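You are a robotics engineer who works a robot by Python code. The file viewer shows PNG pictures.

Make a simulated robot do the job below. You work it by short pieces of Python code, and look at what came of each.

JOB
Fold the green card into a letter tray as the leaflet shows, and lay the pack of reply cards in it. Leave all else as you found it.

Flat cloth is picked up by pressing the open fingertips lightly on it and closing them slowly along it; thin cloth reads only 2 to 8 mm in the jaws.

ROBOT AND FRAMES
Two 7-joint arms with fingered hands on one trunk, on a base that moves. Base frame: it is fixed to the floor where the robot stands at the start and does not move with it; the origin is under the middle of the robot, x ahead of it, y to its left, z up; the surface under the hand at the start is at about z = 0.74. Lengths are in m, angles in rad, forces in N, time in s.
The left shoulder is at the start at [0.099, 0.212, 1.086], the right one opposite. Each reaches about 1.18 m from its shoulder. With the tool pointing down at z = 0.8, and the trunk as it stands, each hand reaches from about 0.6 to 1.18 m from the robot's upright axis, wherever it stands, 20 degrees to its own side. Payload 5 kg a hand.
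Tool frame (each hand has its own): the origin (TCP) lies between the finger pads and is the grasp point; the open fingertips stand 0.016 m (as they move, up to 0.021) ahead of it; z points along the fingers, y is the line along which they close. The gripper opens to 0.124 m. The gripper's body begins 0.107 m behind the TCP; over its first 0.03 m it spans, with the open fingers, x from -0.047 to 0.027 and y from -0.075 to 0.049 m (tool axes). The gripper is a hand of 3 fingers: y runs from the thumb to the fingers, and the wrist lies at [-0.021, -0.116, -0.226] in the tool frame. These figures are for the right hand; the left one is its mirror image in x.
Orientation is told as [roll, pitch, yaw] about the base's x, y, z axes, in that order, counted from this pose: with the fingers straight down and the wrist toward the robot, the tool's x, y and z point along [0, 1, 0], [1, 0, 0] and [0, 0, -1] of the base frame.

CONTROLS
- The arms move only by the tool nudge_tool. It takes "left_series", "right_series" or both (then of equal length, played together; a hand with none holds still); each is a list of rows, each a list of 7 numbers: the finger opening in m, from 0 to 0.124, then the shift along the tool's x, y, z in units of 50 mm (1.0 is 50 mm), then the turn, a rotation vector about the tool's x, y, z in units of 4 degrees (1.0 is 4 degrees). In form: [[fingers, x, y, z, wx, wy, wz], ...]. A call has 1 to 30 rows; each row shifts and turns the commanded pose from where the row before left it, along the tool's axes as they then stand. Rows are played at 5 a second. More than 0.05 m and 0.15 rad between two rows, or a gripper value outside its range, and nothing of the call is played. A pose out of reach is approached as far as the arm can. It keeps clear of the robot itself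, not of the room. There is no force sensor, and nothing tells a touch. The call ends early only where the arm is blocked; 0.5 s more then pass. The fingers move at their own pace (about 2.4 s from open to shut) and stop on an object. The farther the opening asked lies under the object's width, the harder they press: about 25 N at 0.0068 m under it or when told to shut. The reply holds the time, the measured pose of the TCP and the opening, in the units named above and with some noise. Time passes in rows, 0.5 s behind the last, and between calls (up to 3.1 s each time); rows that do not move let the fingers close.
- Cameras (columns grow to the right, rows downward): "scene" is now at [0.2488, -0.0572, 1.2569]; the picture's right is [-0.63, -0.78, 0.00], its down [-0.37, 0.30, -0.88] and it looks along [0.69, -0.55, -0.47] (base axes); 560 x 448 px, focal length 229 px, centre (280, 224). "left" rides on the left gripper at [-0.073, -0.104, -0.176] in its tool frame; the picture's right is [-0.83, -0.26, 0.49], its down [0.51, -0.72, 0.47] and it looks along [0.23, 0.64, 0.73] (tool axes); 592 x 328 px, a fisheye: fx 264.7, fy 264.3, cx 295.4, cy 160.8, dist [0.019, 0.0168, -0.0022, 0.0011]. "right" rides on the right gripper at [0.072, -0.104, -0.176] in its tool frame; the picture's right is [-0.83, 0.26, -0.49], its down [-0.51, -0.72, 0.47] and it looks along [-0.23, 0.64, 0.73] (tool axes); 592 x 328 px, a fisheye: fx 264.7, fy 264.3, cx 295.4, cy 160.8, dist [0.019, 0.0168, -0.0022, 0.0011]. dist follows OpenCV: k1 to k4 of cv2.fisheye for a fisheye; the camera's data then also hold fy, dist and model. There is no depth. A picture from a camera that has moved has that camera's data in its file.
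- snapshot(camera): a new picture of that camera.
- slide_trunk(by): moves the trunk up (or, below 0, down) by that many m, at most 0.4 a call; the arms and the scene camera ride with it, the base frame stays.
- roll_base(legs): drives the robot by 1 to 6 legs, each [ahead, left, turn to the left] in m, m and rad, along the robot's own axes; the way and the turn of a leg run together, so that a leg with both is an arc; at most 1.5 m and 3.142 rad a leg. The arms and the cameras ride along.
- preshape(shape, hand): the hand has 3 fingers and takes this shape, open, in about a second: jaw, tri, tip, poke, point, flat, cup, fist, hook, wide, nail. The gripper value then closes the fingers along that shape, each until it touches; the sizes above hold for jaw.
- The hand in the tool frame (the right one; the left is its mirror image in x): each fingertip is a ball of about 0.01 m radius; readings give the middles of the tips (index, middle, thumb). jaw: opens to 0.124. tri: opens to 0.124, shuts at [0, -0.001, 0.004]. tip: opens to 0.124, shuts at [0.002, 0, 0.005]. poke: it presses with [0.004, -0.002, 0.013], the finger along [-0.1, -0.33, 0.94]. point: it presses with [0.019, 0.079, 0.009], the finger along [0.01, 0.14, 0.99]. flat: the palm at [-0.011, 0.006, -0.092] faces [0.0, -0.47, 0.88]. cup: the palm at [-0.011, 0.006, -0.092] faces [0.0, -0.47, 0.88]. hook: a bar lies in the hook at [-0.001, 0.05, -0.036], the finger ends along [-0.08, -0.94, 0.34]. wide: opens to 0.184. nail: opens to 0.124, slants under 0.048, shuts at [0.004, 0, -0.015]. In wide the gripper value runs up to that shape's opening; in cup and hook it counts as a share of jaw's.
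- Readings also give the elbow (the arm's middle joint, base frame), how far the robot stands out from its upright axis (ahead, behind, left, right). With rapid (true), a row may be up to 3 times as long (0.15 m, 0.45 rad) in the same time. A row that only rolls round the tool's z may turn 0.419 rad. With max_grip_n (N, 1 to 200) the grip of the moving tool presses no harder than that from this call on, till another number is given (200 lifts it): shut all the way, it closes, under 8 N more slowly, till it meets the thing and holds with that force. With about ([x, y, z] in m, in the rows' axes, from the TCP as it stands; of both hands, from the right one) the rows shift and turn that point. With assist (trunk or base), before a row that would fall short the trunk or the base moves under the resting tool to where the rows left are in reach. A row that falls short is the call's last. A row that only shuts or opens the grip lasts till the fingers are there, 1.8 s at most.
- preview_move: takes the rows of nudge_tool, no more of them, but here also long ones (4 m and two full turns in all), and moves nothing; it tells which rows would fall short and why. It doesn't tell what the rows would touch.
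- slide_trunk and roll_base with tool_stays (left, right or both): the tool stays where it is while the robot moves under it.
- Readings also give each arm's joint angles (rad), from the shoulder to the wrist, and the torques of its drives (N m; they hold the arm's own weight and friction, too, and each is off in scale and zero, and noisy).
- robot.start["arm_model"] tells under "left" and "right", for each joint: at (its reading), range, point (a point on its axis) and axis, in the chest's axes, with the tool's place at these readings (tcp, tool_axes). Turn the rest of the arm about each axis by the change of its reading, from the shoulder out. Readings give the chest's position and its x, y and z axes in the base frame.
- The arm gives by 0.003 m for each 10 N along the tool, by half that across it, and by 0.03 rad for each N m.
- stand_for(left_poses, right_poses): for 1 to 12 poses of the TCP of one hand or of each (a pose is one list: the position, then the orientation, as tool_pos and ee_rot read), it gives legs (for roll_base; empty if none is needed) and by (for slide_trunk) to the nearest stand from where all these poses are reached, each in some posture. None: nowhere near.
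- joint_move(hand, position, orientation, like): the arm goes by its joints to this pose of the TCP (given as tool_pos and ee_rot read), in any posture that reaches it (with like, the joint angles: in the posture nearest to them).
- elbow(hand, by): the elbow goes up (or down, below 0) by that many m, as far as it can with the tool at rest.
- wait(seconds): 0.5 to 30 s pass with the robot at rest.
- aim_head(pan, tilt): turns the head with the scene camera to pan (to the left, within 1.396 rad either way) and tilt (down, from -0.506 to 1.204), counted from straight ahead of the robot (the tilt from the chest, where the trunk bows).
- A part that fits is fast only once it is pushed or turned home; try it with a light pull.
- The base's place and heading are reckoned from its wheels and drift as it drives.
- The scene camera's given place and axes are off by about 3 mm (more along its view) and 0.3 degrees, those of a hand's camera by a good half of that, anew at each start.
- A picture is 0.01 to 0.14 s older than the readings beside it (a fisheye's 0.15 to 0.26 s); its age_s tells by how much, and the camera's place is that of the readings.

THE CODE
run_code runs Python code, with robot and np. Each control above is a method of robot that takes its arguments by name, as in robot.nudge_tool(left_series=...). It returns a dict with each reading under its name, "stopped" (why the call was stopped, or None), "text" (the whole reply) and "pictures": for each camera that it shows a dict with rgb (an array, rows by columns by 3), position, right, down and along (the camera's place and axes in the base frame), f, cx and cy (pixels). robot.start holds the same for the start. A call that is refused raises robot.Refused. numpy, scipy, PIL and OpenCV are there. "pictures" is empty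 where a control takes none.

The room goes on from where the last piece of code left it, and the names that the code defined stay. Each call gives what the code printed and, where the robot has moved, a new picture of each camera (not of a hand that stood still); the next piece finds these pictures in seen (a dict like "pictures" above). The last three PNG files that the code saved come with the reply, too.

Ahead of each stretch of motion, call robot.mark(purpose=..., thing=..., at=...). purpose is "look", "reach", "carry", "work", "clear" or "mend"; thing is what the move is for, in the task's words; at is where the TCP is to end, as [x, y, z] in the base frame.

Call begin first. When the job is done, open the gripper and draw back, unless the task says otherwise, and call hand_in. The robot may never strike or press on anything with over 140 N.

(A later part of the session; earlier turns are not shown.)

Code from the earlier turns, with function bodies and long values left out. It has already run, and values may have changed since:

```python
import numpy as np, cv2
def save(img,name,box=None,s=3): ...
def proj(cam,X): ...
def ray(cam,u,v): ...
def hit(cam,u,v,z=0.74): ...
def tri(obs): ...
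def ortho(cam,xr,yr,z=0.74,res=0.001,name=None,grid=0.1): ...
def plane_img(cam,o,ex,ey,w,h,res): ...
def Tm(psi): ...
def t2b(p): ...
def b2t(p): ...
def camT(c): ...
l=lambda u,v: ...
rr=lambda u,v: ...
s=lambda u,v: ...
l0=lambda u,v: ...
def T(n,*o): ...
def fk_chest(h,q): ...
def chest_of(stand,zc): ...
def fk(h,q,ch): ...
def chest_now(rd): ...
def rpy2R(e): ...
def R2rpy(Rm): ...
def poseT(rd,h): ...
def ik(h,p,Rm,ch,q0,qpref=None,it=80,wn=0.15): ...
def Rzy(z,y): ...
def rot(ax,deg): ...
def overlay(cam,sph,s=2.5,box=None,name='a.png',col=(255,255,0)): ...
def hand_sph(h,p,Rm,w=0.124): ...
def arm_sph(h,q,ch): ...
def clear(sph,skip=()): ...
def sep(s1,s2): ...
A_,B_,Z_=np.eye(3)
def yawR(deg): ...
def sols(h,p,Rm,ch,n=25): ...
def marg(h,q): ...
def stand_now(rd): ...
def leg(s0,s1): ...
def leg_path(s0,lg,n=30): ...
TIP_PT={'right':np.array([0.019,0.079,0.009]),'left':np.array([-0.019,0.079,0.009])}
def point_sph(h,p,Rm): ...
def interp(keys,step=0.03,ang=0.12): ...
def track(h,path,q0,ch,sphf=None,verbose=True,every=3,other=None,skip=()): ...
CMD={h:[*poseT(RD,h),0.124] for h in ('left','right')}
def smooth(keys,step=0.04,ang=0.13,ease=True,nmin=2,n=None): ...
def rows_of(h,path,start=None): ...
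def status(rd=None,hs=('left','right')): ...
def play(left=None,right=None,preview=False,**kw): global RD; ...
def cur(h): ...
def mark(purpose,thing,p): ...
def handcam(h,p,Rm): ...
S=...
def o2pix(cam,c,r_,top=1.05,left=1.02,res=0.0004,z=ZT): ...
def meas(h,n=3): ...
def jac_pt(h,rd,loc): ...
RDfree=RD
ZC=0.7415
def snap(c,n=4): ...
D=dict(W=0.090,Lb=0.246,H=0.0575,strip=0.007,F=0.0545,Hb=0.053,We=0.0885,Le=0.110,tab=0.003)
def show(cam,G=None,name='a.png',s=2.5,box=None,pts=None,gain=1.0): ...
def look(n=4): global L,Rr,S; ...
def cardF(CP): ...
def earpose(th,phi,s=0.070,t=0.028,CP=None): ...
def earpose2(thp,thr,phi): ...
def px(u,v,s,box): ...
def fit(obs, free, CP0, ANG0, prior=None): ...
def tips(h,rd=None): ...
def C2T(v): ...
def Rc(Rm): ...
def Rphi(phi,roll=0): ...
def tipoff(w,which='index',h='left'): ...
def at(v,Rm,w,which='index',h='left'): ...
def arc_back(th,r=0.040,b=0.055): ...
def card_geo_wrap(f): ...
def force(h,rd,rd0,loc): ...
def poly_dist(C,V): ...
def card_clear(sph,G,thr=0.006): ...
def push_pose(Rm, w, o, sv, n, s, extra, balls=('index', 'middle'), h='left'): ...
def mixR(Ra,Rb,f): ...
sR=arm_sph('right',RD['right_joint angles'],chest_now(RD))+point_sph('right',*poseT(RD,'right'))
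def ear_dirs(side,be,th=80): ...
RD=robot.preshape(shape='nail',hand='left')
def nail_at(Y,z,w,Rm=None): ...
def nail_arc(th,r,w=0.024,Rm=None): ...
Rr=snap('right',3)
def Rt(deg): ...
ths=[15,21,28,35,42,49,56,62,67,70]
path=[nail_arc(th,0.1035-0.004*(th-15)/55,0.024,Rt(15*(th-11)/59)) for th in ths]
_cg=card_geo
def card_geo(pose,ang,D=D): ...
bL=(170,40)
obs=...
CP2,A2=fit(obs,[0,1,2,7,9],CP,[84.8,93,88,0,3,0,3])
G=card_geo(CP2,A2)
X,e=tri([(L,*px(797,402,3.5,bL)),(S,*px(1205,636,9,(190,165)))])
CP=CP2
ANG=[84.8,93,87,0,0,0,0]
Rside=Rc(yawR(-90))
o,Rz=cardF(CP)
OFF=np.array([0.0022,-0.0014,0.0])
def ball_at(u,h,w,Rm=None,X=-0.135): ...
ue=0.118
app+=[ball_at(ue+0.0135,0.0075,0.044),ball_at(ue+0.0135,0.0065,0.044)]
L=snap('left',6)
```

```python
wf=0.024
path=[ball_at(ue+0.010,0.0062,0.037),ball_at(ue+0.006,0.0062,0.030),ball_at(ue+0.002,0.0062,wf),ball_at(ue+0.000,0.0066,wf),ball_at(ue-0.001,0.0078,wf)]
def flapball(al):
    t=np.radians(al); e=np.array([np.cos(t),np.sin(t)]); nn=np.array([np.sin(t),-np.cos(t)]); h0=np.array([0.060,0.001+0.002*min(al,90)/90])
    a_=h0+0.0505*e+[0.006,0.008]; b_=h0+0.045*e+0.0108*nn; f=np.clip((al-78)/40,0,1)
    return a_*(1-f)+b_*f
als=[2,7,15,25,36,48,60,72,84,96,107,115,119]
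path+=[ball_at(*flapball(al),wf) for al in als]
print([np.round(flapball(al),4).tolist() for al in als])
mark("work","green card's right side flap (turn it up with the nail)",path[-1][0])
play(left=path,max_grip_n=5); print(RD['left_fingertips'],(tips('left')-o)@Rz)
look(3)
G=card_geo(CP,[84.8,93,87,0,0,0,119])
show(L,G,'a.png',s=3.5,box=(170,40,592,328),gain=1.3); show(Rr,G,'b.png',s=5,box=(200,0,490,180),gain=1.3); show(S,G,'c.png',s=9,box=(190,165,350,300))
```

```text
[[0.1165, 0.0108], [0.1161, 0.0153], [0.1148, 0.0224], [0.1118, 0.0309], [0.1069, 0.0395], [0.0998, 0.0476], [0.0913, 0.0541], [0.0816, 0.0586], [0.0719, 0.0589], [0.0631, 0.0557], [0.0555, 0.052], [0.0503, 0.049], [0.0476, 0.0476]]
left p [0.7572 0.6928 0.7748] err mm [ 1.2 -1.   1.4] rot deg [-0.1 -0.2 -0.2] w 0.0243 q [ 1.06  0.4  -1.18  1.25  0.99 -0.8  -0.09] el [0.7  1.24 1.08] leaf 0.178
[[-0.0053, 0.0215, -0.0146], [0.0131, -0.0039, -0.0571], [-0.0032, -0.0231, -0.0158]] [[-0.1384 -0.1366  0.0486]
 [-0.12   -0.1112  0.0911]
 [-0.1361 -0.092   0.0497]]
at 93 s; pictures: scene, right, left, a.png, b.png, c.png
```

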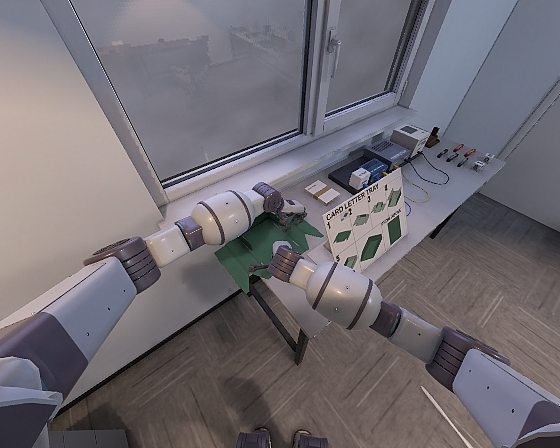

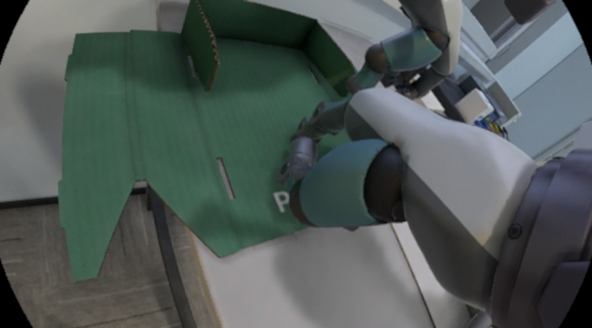

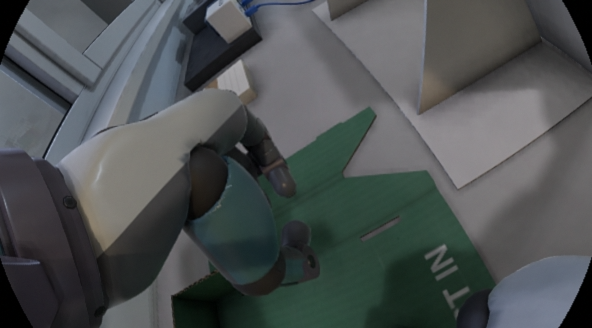

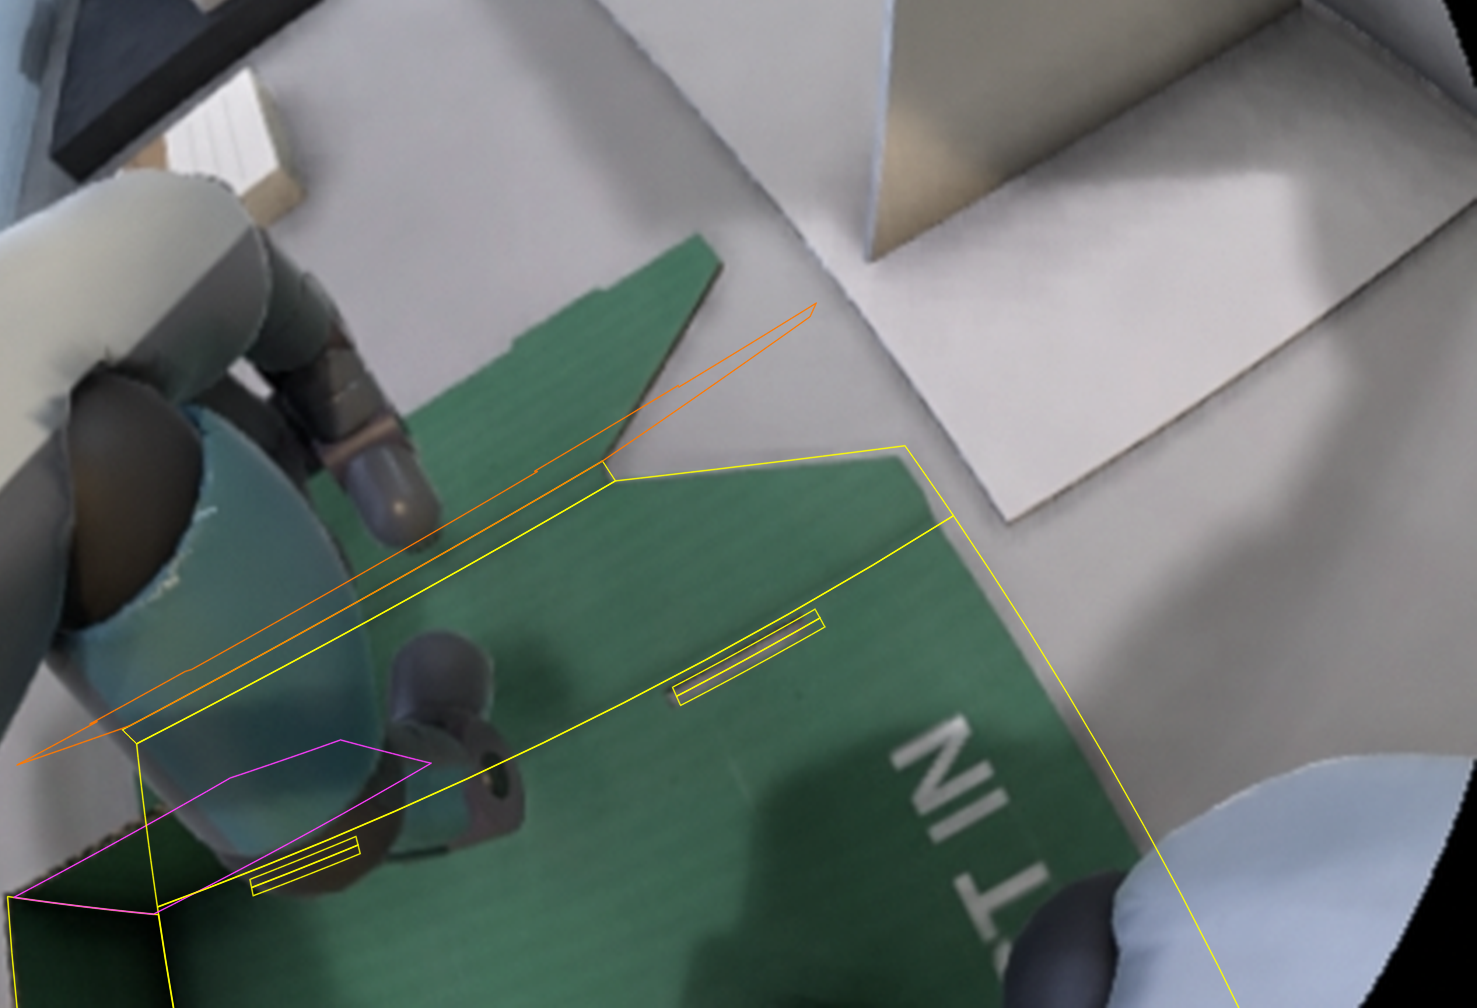

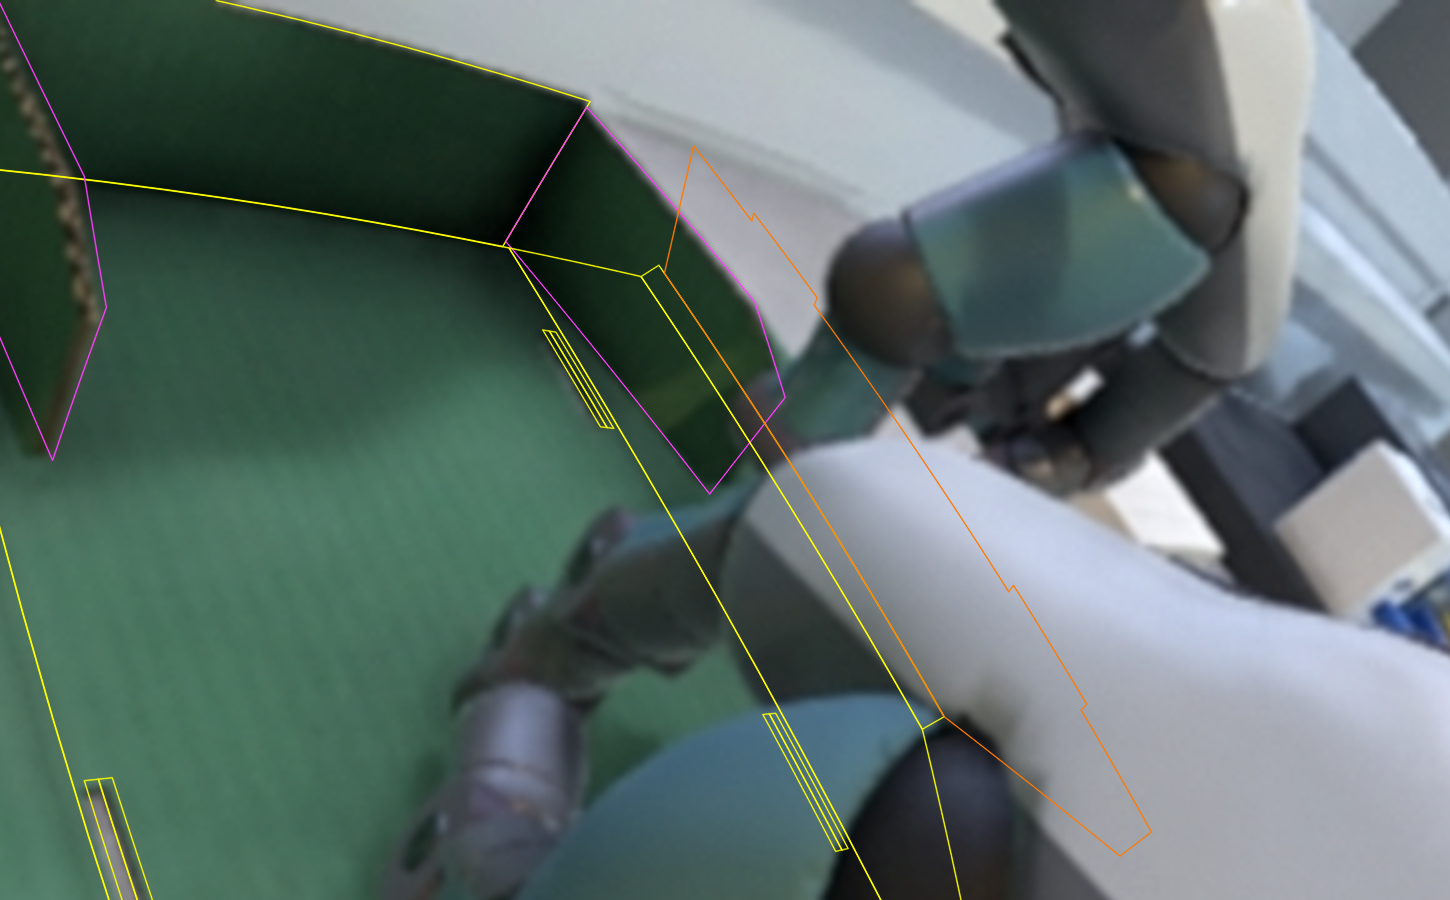

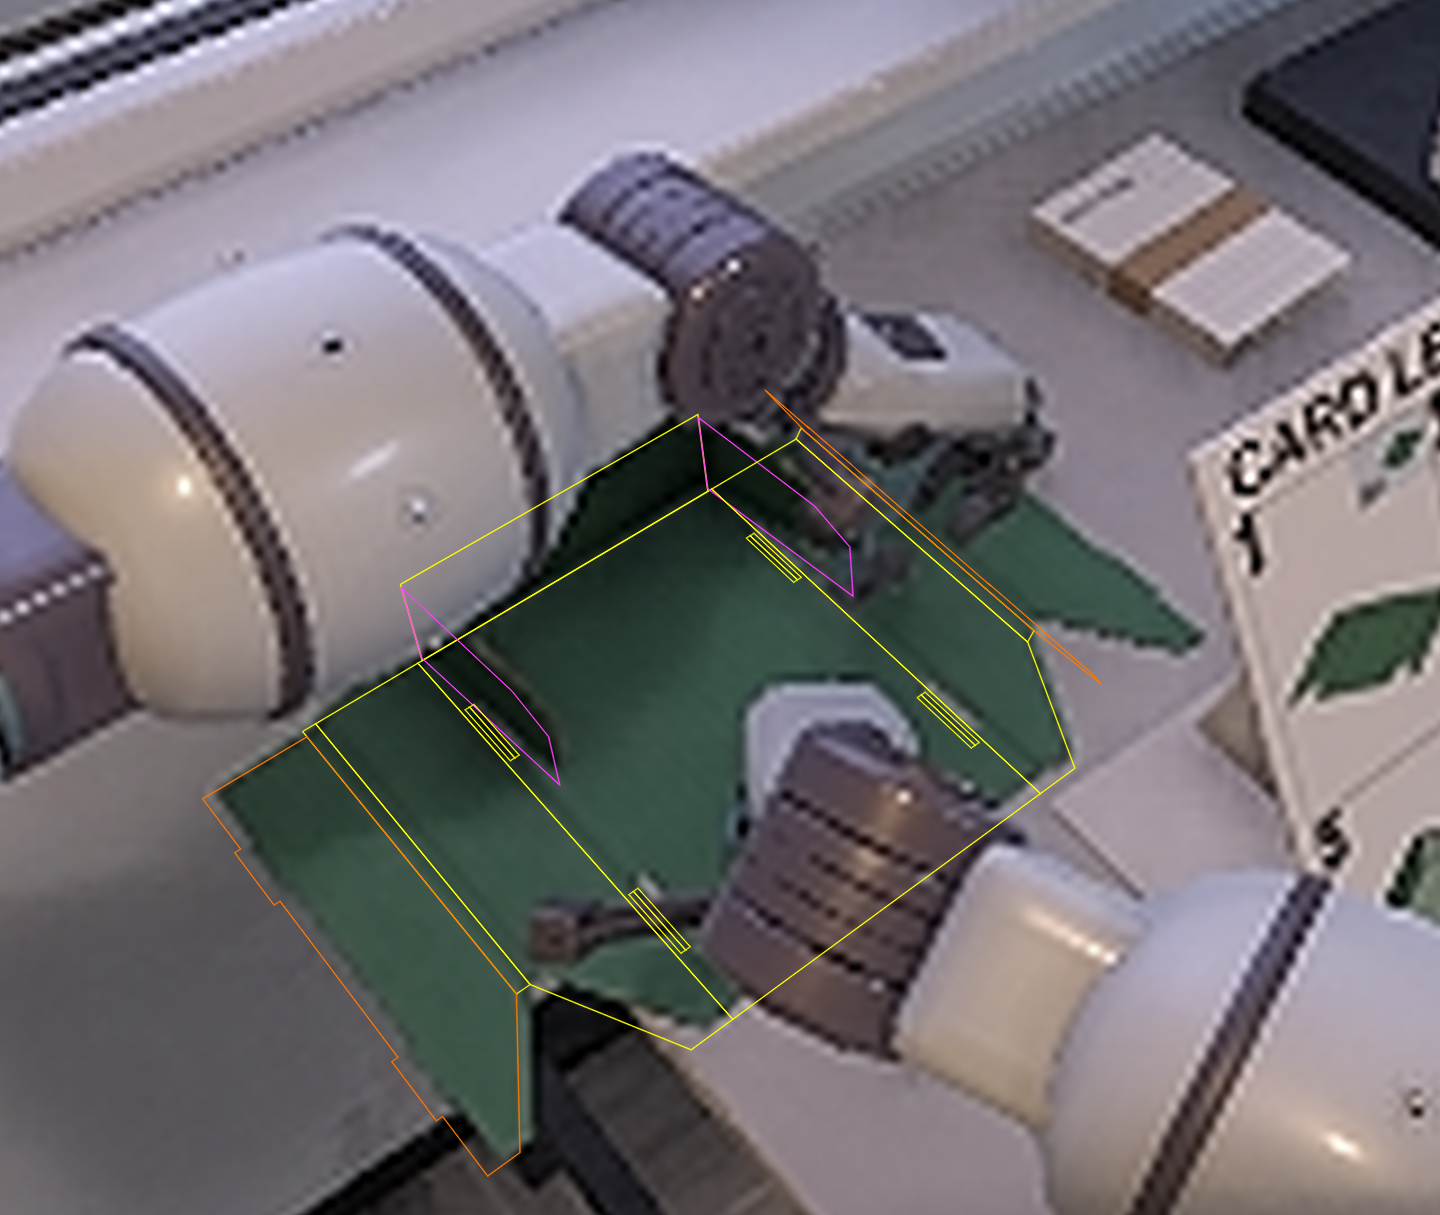

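```python
pr_,Rr_,_=CMD['right']
q0_=pr_+[0,0,0.003]; q1_=q0_+[0.002,0.080,0]
drag=[(q0_,Rr_,.124)]+smooth([(q0_,Rr_,.124),(q1_,Rr_,.124)],step=0.012)
pl_=CMD['left'][0]
up=smooth([cur('left'),(pl_+[0.005,-0.005,0.04],Rside,0.03),(np.array([0.775,0.675,0.85]),Rside,0.05)],n=len(drag))
sR2=arm_sph('right',ik('right',q1_,Rr_,chest_now(RD),RD['right_joint angles'])[0],chest_now(RD))+point_sph('right',q1_,Rr_)
track('left',up,RD['left_joint angles'],chest_now(RD),other=sR2,every=4,skip=('table',))
play(left=up,right=drag,preview=True)
mark("mend","green card (slide its base over the table's edge, to tip the right side up)",q1_)
play(left=up,right=drag,max_grip_n=200); print(force('right',RD,RDfree,TIP_PT['right']))
RD=robot.preshape(shape='hook',hand='left'); CMD['left'][2]=0.124; print(RD['left_grip_width'],RD['left_fingertips'])
look(4)
ortho(Rr,(0.6,1.0),(0.6,1.12),z=ZC,res=0.0004,name='a.png',grid=0.05); show(L,None,'b.png',s=2.5,pts=tips('left'),gain=1.3); show(S,None,'c.png',s=8,box=(180,155,350,305),pts=tips('left'))
```

```text
0 [0.756 0.693 0.778] [ 1.06  0.4  -1.17  1.27  0.98 -0.8  -0.08] e0.000 m0.80 leaf 0.099 el [0.7  1.24 1.08] sep 0.083
4 [0.764 0.686 0.825] [ 1.11  0.42 -1.16  1.31  1.   -0.87 -0.06] e0.000 m0.82 leaf 0.092 el [0.71 1.24 1.1 ] sep 0.104
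8 [0.774 0.676 0.849] [ 1.14  0.41 -1.15  1.3   1.03 -0.89 -0.07] e0.000 m0.81 leaf 0.098 el [0.72 1.23 1.11] sep 0.120
9 [0.775 0.675 0.85 ] [ 1.14  0.4  -1.15  1.29  1.03 -0.9  -0.07] e0.000 m0.81 leaf 0.098 el [0.72 1.23 1.11] sep 0.121
10 rows; every row is in reach
left fingertips at the last pose, as now bent (base frame): [[0.977, -0.26, 0.865], [1.008, -0.258, 0.908], [1.014, -0.234, 0.867]]
right fingertips at the last pose, as now bent (base frame): [[1.14, -0.083, 0.743], [1.115, 0.006, 0.813], [1.148, -0.043, 0.775]]
left p [0.7763 0.6722 0.8511] err mm [ 1.3 -2.8  1.1] rot deg [ 0.  -0.1 -0.2] w 0.0496 q [ 1.13  0.4  -1.14  1.28  1.03 -0.9  -0.08] el [0.71 1.22 1.11] leaf 0.19
right p [0.6522 0.9183 0.7477] err mm [ 1.9 -3.9  4.7] rot deg [-0.8 -1.4 -0.7] w 0.0002 q [ 0.65  0.32 -1.16  1.8  -0.08 -1.43  1.21] el [0.15 0.79 0.95] leg 0.133
[ 3.2115 -5.3529  5.6541]
0.04 [[-0.0114, 0.0454, -0.0166], [0.0141, 0.0477, -0.0126], [-0.0615, 0.0604, -0.0519]]
at 97 s; pictures: scene, right, left, a.png, b.png, c.png
```

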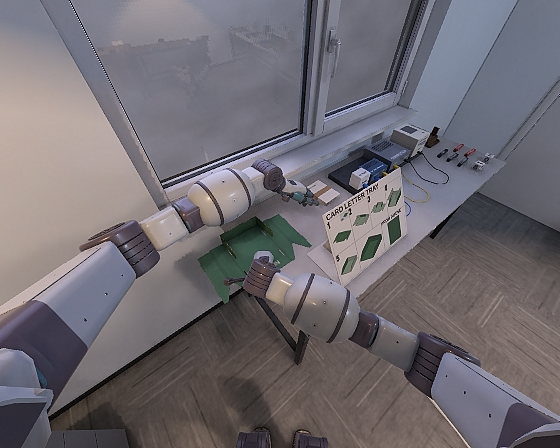

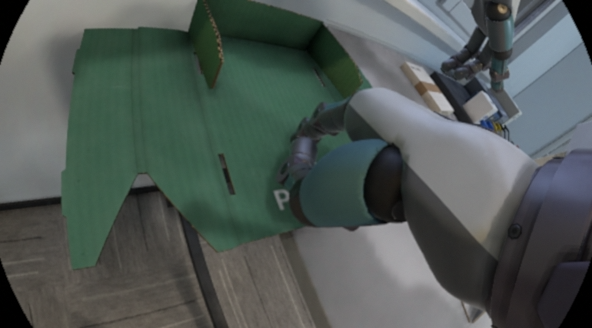

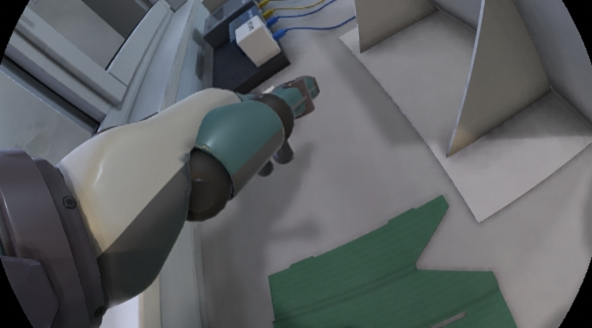

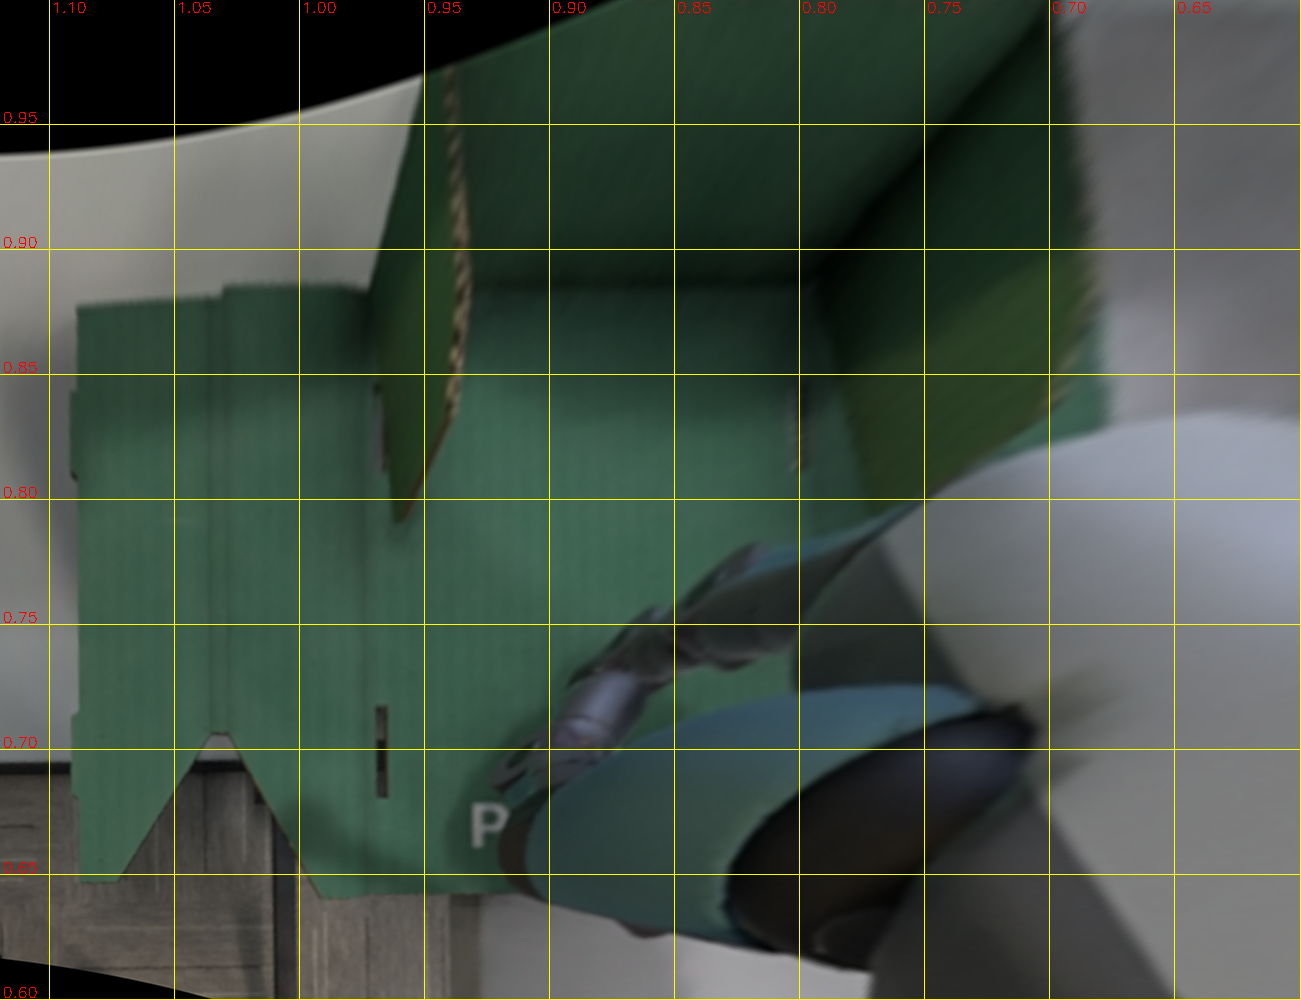

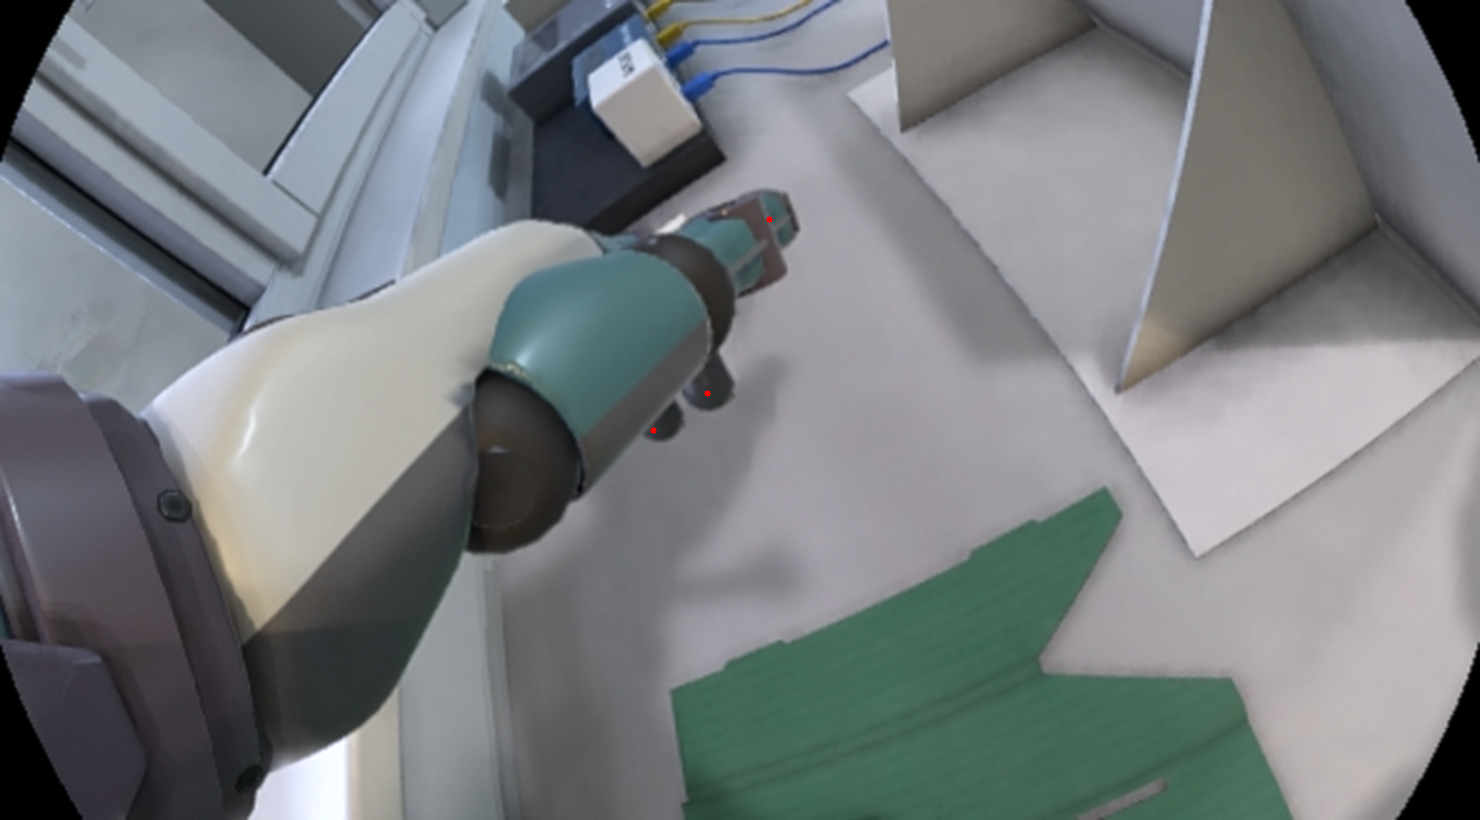

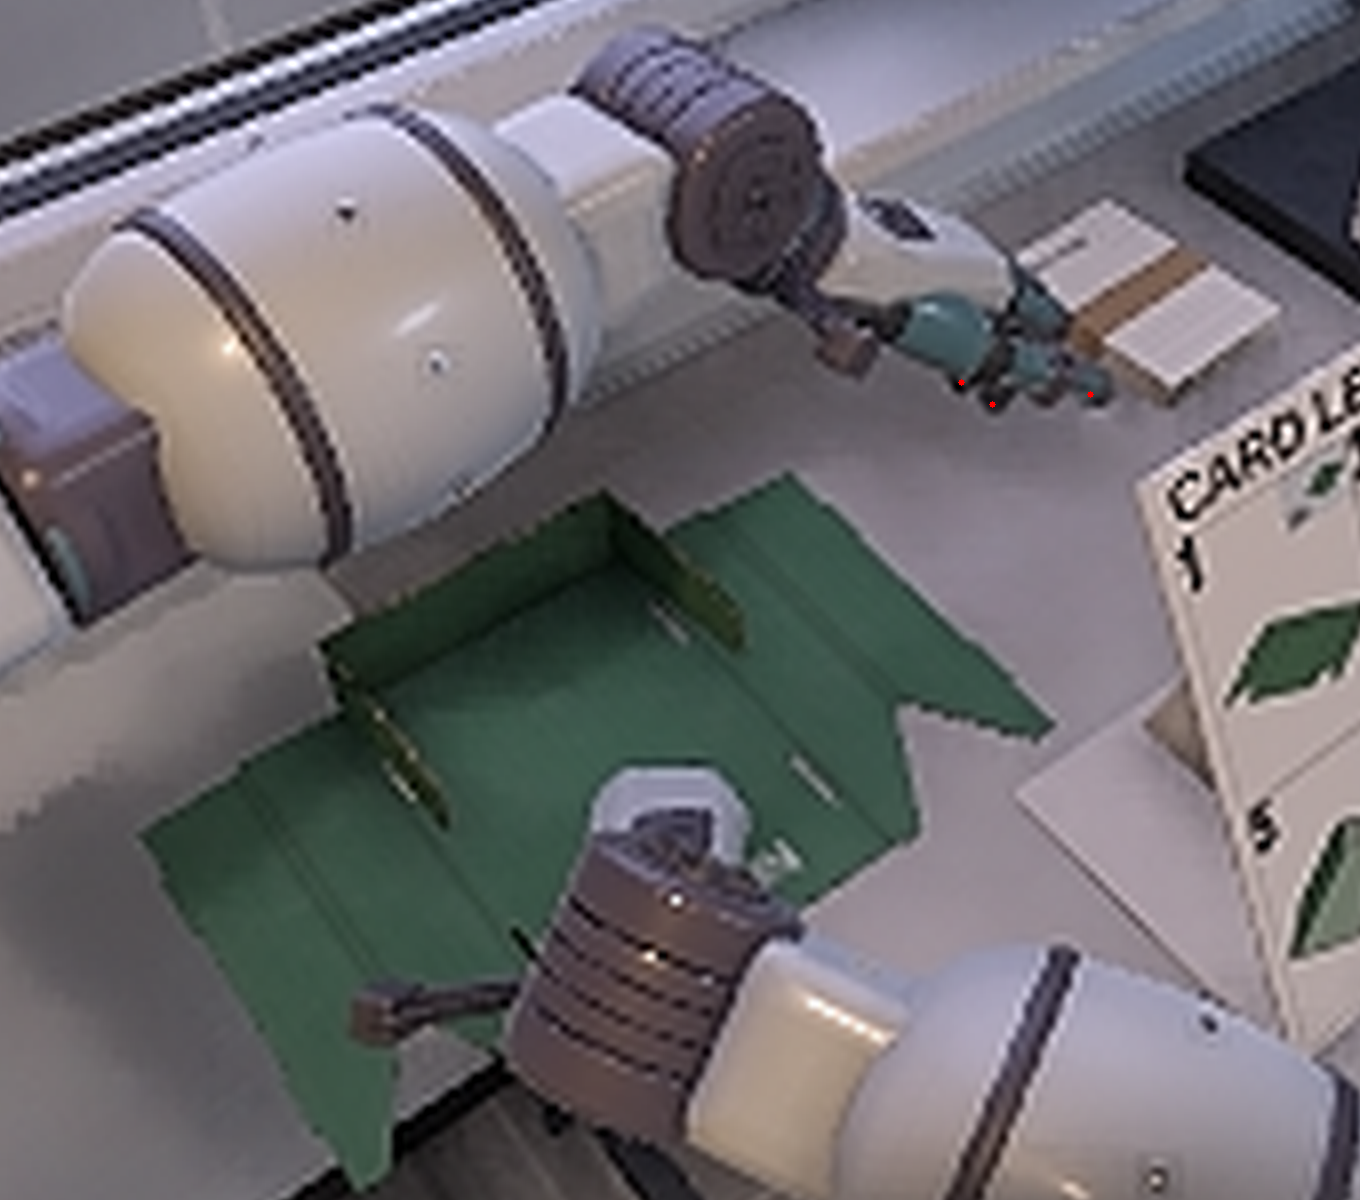

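```python
import inspect
look('a')
print(CP,ANG)
for h in ('left','right'):
    print(h,CMD[h][0],CMD[h][2]); print(np.round(CMD[h][1],3))
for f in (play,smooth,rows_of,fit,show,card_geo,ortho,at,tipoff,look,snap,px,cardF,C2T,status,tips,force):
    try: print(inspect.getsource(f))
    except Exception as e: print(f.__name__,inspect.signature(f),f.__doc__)
```

```text
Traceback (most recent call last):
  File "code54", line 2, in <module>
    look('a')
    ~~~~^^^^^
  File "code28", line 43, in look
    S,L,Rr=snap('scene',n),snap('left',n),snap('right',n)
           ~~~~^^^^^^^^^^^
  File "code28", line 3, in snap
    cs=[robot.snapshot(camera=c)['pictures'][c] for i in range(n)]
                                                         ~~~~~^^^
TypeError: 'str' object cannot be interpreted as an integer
at 97 s; pictures: none, as the robot has not moved
```

```python
import inspect
look(3)
print(CP,ANG)
for h in ('left','right'):
    print(h,CMD[h][0],CMD[h][2]); print(np.round(CMD[h][1],3))
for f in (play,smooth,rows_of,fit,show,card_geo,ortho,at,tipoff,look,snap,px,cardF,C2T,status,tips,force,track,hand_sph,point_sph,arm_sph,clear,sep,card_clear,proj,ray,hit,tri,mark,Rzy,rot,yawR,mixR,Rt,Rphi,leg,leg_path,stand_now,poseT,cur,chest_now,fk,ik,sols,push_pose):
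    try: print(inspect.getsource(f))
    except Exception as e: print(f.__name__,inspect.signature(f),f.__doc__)
print(RD.keys())
```

```text
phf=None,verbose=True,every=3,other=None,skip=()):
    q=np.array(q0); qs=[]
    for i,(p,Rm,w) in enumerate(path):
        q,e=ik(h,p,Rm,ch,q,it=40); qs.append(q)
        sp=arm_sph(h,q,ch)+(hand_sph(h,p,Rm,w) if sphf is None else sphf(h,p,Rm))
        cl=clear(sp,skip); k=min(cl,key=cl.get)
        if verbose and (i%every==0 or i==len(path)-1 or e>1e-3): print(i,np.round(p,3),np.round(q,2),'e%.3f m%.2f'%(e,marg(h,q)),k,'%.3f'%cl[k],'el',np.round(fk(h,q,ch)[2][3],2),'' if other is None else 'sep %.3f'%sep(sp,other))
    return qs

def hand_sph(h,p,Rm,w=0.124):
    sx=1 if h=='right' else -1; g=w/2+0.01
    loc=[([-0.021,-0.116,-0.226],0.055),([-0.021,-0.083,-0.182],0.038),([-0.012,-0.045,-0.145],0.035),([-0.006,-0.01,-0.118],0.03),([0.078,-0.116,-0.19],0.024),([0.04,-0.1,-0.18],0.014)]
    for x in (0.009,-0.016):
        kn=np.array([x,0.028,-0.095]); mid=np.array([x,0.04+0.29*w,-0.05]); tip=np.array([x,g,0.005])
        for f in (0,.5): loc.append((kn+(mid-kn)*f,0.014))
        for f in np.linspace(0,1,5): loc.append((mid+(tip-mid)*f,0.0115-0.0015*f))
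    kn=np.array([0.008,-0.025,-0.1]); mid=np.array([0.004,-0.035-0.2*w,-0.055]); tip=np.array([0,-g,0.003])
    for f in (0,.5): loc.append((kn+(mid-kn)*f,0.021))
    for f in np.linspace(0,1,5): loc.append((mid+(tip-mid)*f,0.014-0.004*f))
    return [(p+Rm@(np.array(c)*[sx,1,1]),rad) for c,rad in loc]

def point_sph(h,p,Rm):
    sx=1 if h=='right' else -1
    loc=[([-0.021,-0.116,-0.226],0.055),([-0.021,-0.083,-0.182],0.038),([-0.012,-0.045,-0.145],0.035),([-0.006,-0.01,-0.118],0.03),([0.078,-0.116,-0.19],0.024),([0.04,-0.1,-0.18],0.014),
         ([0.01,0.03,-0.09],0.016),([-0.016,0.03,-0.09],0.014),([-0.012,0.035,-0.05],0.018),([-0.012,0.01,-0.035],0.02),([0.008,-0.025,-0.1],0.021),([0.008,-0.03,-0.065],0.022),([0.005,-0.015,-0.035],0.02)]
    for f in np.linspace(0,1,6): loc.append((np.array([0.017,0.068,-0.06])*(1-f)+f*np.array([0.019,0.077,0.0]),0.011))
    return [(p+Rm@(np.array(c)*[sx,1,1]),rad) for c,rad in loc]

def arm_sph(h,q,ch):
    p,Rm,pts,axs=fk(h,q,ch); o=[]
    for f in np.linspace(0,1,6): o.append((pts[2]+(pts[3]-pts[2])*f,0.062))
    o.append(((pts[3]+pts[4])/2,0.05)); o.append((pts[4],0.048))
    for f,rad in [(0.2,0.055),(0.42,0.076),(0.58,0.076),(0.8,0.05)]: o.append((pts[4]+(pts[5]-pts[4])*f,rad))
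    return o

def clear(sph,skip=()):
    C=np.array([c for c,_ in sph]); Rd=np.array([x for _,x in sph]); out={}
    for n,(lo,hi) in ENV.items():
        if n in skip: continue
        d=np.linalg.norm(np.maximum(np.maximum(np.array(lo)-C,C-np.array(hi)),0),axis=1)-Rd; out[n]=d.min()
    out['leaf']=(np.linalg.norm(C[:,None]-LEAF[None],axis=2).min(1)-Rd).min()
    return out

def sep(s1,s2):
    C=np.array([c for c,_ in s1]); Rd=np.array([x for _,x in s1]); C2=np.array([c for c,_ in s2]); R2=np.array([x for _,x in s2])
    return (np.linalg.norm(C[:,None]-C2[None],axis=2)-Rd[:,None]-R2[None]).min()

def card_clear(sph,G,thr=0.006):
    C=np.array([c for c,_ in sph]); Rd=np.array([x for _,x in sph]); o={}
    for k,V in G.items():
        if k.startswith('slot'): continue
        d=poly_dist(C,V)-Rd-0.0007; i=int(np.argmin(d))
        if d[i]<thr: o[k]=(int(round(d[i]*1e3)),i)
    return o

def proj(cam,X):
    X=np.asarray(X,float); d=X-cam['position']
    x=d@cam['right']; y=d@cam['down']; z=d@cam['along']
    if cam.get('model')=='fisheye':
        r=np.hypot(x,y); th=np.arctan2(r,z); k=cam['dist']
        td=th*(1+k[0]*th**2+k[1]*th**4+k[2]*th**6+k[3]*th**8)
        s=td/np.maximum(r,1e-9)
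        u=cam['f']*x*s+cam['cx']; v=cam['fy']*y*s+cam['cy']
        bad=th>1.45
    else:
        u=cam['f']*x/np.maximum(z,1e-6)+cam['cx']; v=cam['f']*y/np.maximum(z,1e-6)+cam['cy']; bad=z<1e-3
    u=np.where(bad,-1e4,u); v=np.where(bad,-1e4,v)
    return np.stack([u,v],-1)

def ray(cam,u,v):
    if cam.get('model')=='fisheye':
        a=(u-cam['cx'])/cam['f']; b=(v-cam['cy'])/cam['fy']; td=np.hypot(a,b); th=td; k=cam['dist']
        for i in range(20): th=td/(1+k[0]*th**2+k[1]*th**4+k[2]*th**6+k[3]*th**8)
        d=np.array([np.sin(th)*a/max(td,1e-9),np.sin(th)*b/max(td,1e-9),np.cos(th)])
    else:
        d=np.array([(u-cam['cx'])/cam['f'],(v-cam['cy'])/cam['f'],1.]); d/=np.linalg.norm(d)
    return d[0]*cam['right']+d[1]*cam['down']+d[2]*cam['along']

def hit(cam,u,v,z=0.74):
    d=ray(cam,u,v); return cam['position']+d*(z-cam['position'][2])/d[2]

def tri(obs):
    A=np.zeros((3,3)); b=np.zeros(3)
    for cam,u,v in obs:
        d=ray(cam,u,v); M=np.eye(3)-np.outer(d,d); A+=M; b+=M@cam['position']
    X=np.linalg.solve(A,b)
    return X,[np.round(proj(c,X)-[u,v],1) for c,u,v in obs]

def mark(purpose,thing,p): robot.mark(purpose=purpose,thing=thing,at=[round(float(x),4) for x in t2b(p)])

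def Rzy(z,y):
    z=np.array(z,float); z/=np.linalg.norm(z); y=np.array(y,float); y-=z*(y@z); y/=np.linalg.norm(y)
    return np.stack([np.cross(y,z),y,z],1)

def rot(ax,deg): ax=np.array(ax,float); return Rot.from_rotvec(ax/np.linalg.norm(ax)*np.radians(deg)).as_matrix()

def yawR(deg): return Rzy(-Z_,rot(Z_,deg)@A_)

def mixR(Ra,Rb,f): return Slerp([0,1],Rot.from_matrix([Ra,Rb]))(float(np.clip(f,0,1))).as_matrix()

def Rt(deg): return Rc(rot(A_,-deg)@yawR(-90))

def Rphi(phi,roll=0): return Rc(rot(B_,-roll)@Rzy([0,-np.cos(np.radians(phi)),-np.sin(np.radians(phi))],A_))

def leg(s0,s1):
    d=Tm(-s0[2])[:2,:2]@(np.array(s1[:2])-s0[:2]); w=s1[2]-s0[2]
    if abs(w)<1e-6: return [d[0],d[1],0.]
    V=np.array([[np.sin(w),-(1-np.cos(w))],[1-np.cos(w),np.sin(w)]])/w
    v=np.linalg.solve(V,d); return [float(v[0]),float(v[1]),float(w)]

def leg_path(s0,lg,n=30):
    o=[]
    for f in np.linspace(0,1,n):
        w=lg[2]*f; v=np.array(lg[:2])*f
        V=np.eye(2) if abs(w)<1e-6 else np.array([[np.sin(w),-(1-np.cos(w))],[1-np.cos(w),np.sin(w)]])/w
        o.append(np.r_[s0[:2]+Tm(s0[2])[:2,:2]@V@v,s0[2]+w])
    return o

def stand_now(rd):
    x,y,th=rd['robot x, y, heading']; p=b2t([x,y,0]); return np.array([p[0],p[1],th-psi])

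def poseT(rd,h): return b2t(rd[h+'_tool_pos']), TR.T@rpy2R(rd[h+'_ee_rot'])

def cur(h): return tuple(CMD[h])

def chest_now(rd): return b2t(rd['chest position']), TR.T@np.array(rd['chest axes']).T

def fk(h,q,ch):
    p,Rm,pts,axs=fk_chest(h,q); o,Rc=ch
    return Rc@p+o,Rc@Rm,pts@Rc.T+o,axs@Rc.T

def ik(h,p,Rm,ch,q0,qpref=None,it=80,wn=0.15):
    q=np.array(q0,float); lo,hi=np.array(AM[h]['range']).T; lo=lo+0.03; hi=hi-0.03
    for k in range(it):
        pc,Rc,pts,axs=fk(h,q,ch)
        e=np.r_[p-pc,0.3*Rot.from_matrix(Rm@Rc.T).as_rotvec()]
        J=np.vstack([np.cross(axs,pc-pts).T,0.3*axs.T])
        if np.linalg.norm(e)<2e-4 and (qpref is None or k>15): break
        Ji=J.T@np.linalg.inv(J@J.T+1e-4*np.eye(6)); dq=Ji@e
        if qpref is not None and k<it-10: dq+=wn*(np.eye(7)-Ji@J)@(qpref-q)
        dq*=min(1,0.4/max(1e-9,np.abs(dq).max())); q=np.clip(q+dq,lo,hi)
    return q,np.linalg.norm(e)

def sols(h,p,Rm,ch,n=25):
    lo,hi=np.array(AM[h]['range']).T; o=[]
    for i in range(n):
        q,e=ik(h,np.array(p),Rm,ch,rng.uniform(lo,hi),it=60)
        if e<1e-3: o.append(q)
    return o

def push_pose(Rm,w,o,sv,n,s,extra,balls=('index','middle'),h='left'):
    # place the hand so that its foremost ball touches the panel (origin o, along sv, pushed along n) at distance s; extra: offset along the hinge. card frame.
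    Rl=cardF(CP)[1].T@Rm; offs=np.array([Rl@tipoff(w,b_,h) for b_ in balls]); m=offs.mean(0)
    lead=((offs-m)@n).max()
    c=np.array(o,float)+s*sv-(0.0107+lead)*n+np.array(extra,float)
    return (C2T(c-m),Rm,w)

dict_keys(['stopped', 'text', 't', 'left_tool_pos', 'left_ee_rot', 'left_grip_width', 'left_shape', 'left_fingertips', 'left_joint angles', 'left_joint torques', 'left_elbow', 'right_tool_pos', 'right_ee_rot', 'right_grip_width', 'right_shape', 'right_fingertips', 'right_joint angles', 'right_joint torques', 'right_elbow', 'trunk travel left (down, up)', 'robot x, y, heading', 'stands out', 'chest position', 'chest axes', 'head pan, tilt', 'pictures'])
at 97 s; pictures: none, as the robot has not moved
```

```python
CP=[0.886,0.884,0.0]
G=card_geo(CP,ANG)
for k,v in G.items(): print(k,np.round(v,3).tolist())
show(Rr,G,'a.png',2.5); show(L,G,'b.png',2.5); show(S,G,'c.png',2.5)
```

```text
base [[0.886, 0.974, 0.742], [0.886, 0.794, 0.742], [0.64, 0.794, 0.742], [0.64, 0.974, 0.742]]
back [[0.886, 0.971, 0.742], [0.891, 0.971, 0.794], [0.891, 0.797, 0.794], [0.886, 0.797, 0.742]]
earL [[0.886, 0.971, 0.743], [0.777, 0.965, 0.753], [0.78, 0.965, 0.787], [0.805, 0.966, 0.796], [0.891, 0.971, 0.792]]
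wallL [[0.886, 0.974, 0.742], [0.886, 1.03, 0.742], [0.708, 1.03, 0.742], [0.64, 0.996, 0.742], [0.64, 0.974, 0.742]]
stripL [[0.886, 1.03, 0.742], [0.886, 1.037, 0.742], [0.708, 1.037, 0.742], [0.708, 1.03, 0.742]]
flapL [[0.882, 1.037, 0.742], [0.882, 1.092, 0.742], [0.847, 1.092, 0.742], [0.847, 1.094, 0.742], [0.812, 1.094, 0.742], [0.812, 1.092, 0.742], [0.715, 1.092, 0.742], [0.715, 1.094, 0.742], [0.681, 1.094, 0.742], [0.681, 1.092, 0.742], [0.648, 1.092, 0.742], [0.648, 1.076, 0.742], [0.708, 1.037, 0.742]]
slotL0 [[0.848, 0.966, 0.742], [0.848, 0.971, 0.742], [0.81, 0.971, 0.742], [0.81, 0.966, 0.742]]
slotL1 [[0.717, 0.966, 0.742], [0.717, 0.971, 0.742], [0.679, 0.971, 0.742], [0.679, 0.966, 0.742]]
earR [[0.886, 0.797, 0.743], [0.777, 0.791, 0.753], [0.78, 0.791, 0.787], [0.805, 0.792, 0.796], [0.891, 0.797, 0.792]]
wallR [[0.886, 0.794, 0.742], [0.886, 0.738, 0.742], [0.708, 0.738, 0.742], [0.64, 0.772, 0.742], [0.64, 0.794, 0.742]]
stripR [[0.886, 0.738, 0.742], [0.886, 0.731, 0.742], [0.708, 0.731, 0.742], [0.708, 0.738, 0.742]]
flapR [[0.882, 0.731, 0.742], [0.882, 0.676, 0.742], [0.847, 0.676, 0.742], [0.847, 0.674, 0.742], [0.812, 0.674, 0.742], [0.812, 0.676, 0.742], [0.715, 0.676, 0.742], [0.715, 0.674, 0.742], [0.681, 0.674, 0.742], [0.681, 0.676, 0.742], [0.648, 0.676, 0.742], [0.648, 0.692, 0.742], [0.708, 0.731, 0.742]]
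slotR0 [[0.848, 0.802, 0.742], [0.848, 0.797, 0.742], [0.81, 0.797, 0.742], [0.81, 0.802, 0.742]]
slotR1 [[0.717, 0.802, 0.742], [0.717, 0.797, 0.742], [0.679, 0.797, 0.742], [0.679, 0.802, 0.742]]
slotL0c [[0.848, 0.969, 0.742], [0.81, 0.969, 0.742]]
slotL1c [[0.717, 0.969, 0.742], [0.679, 0.969, 0.742]]
slotR0c [[0.848, 0.799, 0.742], [0.81, 0.799, 0.742]]
slotR1c [[0.717, 0.799, 0.742], [0.679, 0.799, 0.742]]
at 97 s; pictures: a.png, b.png, c.png
```

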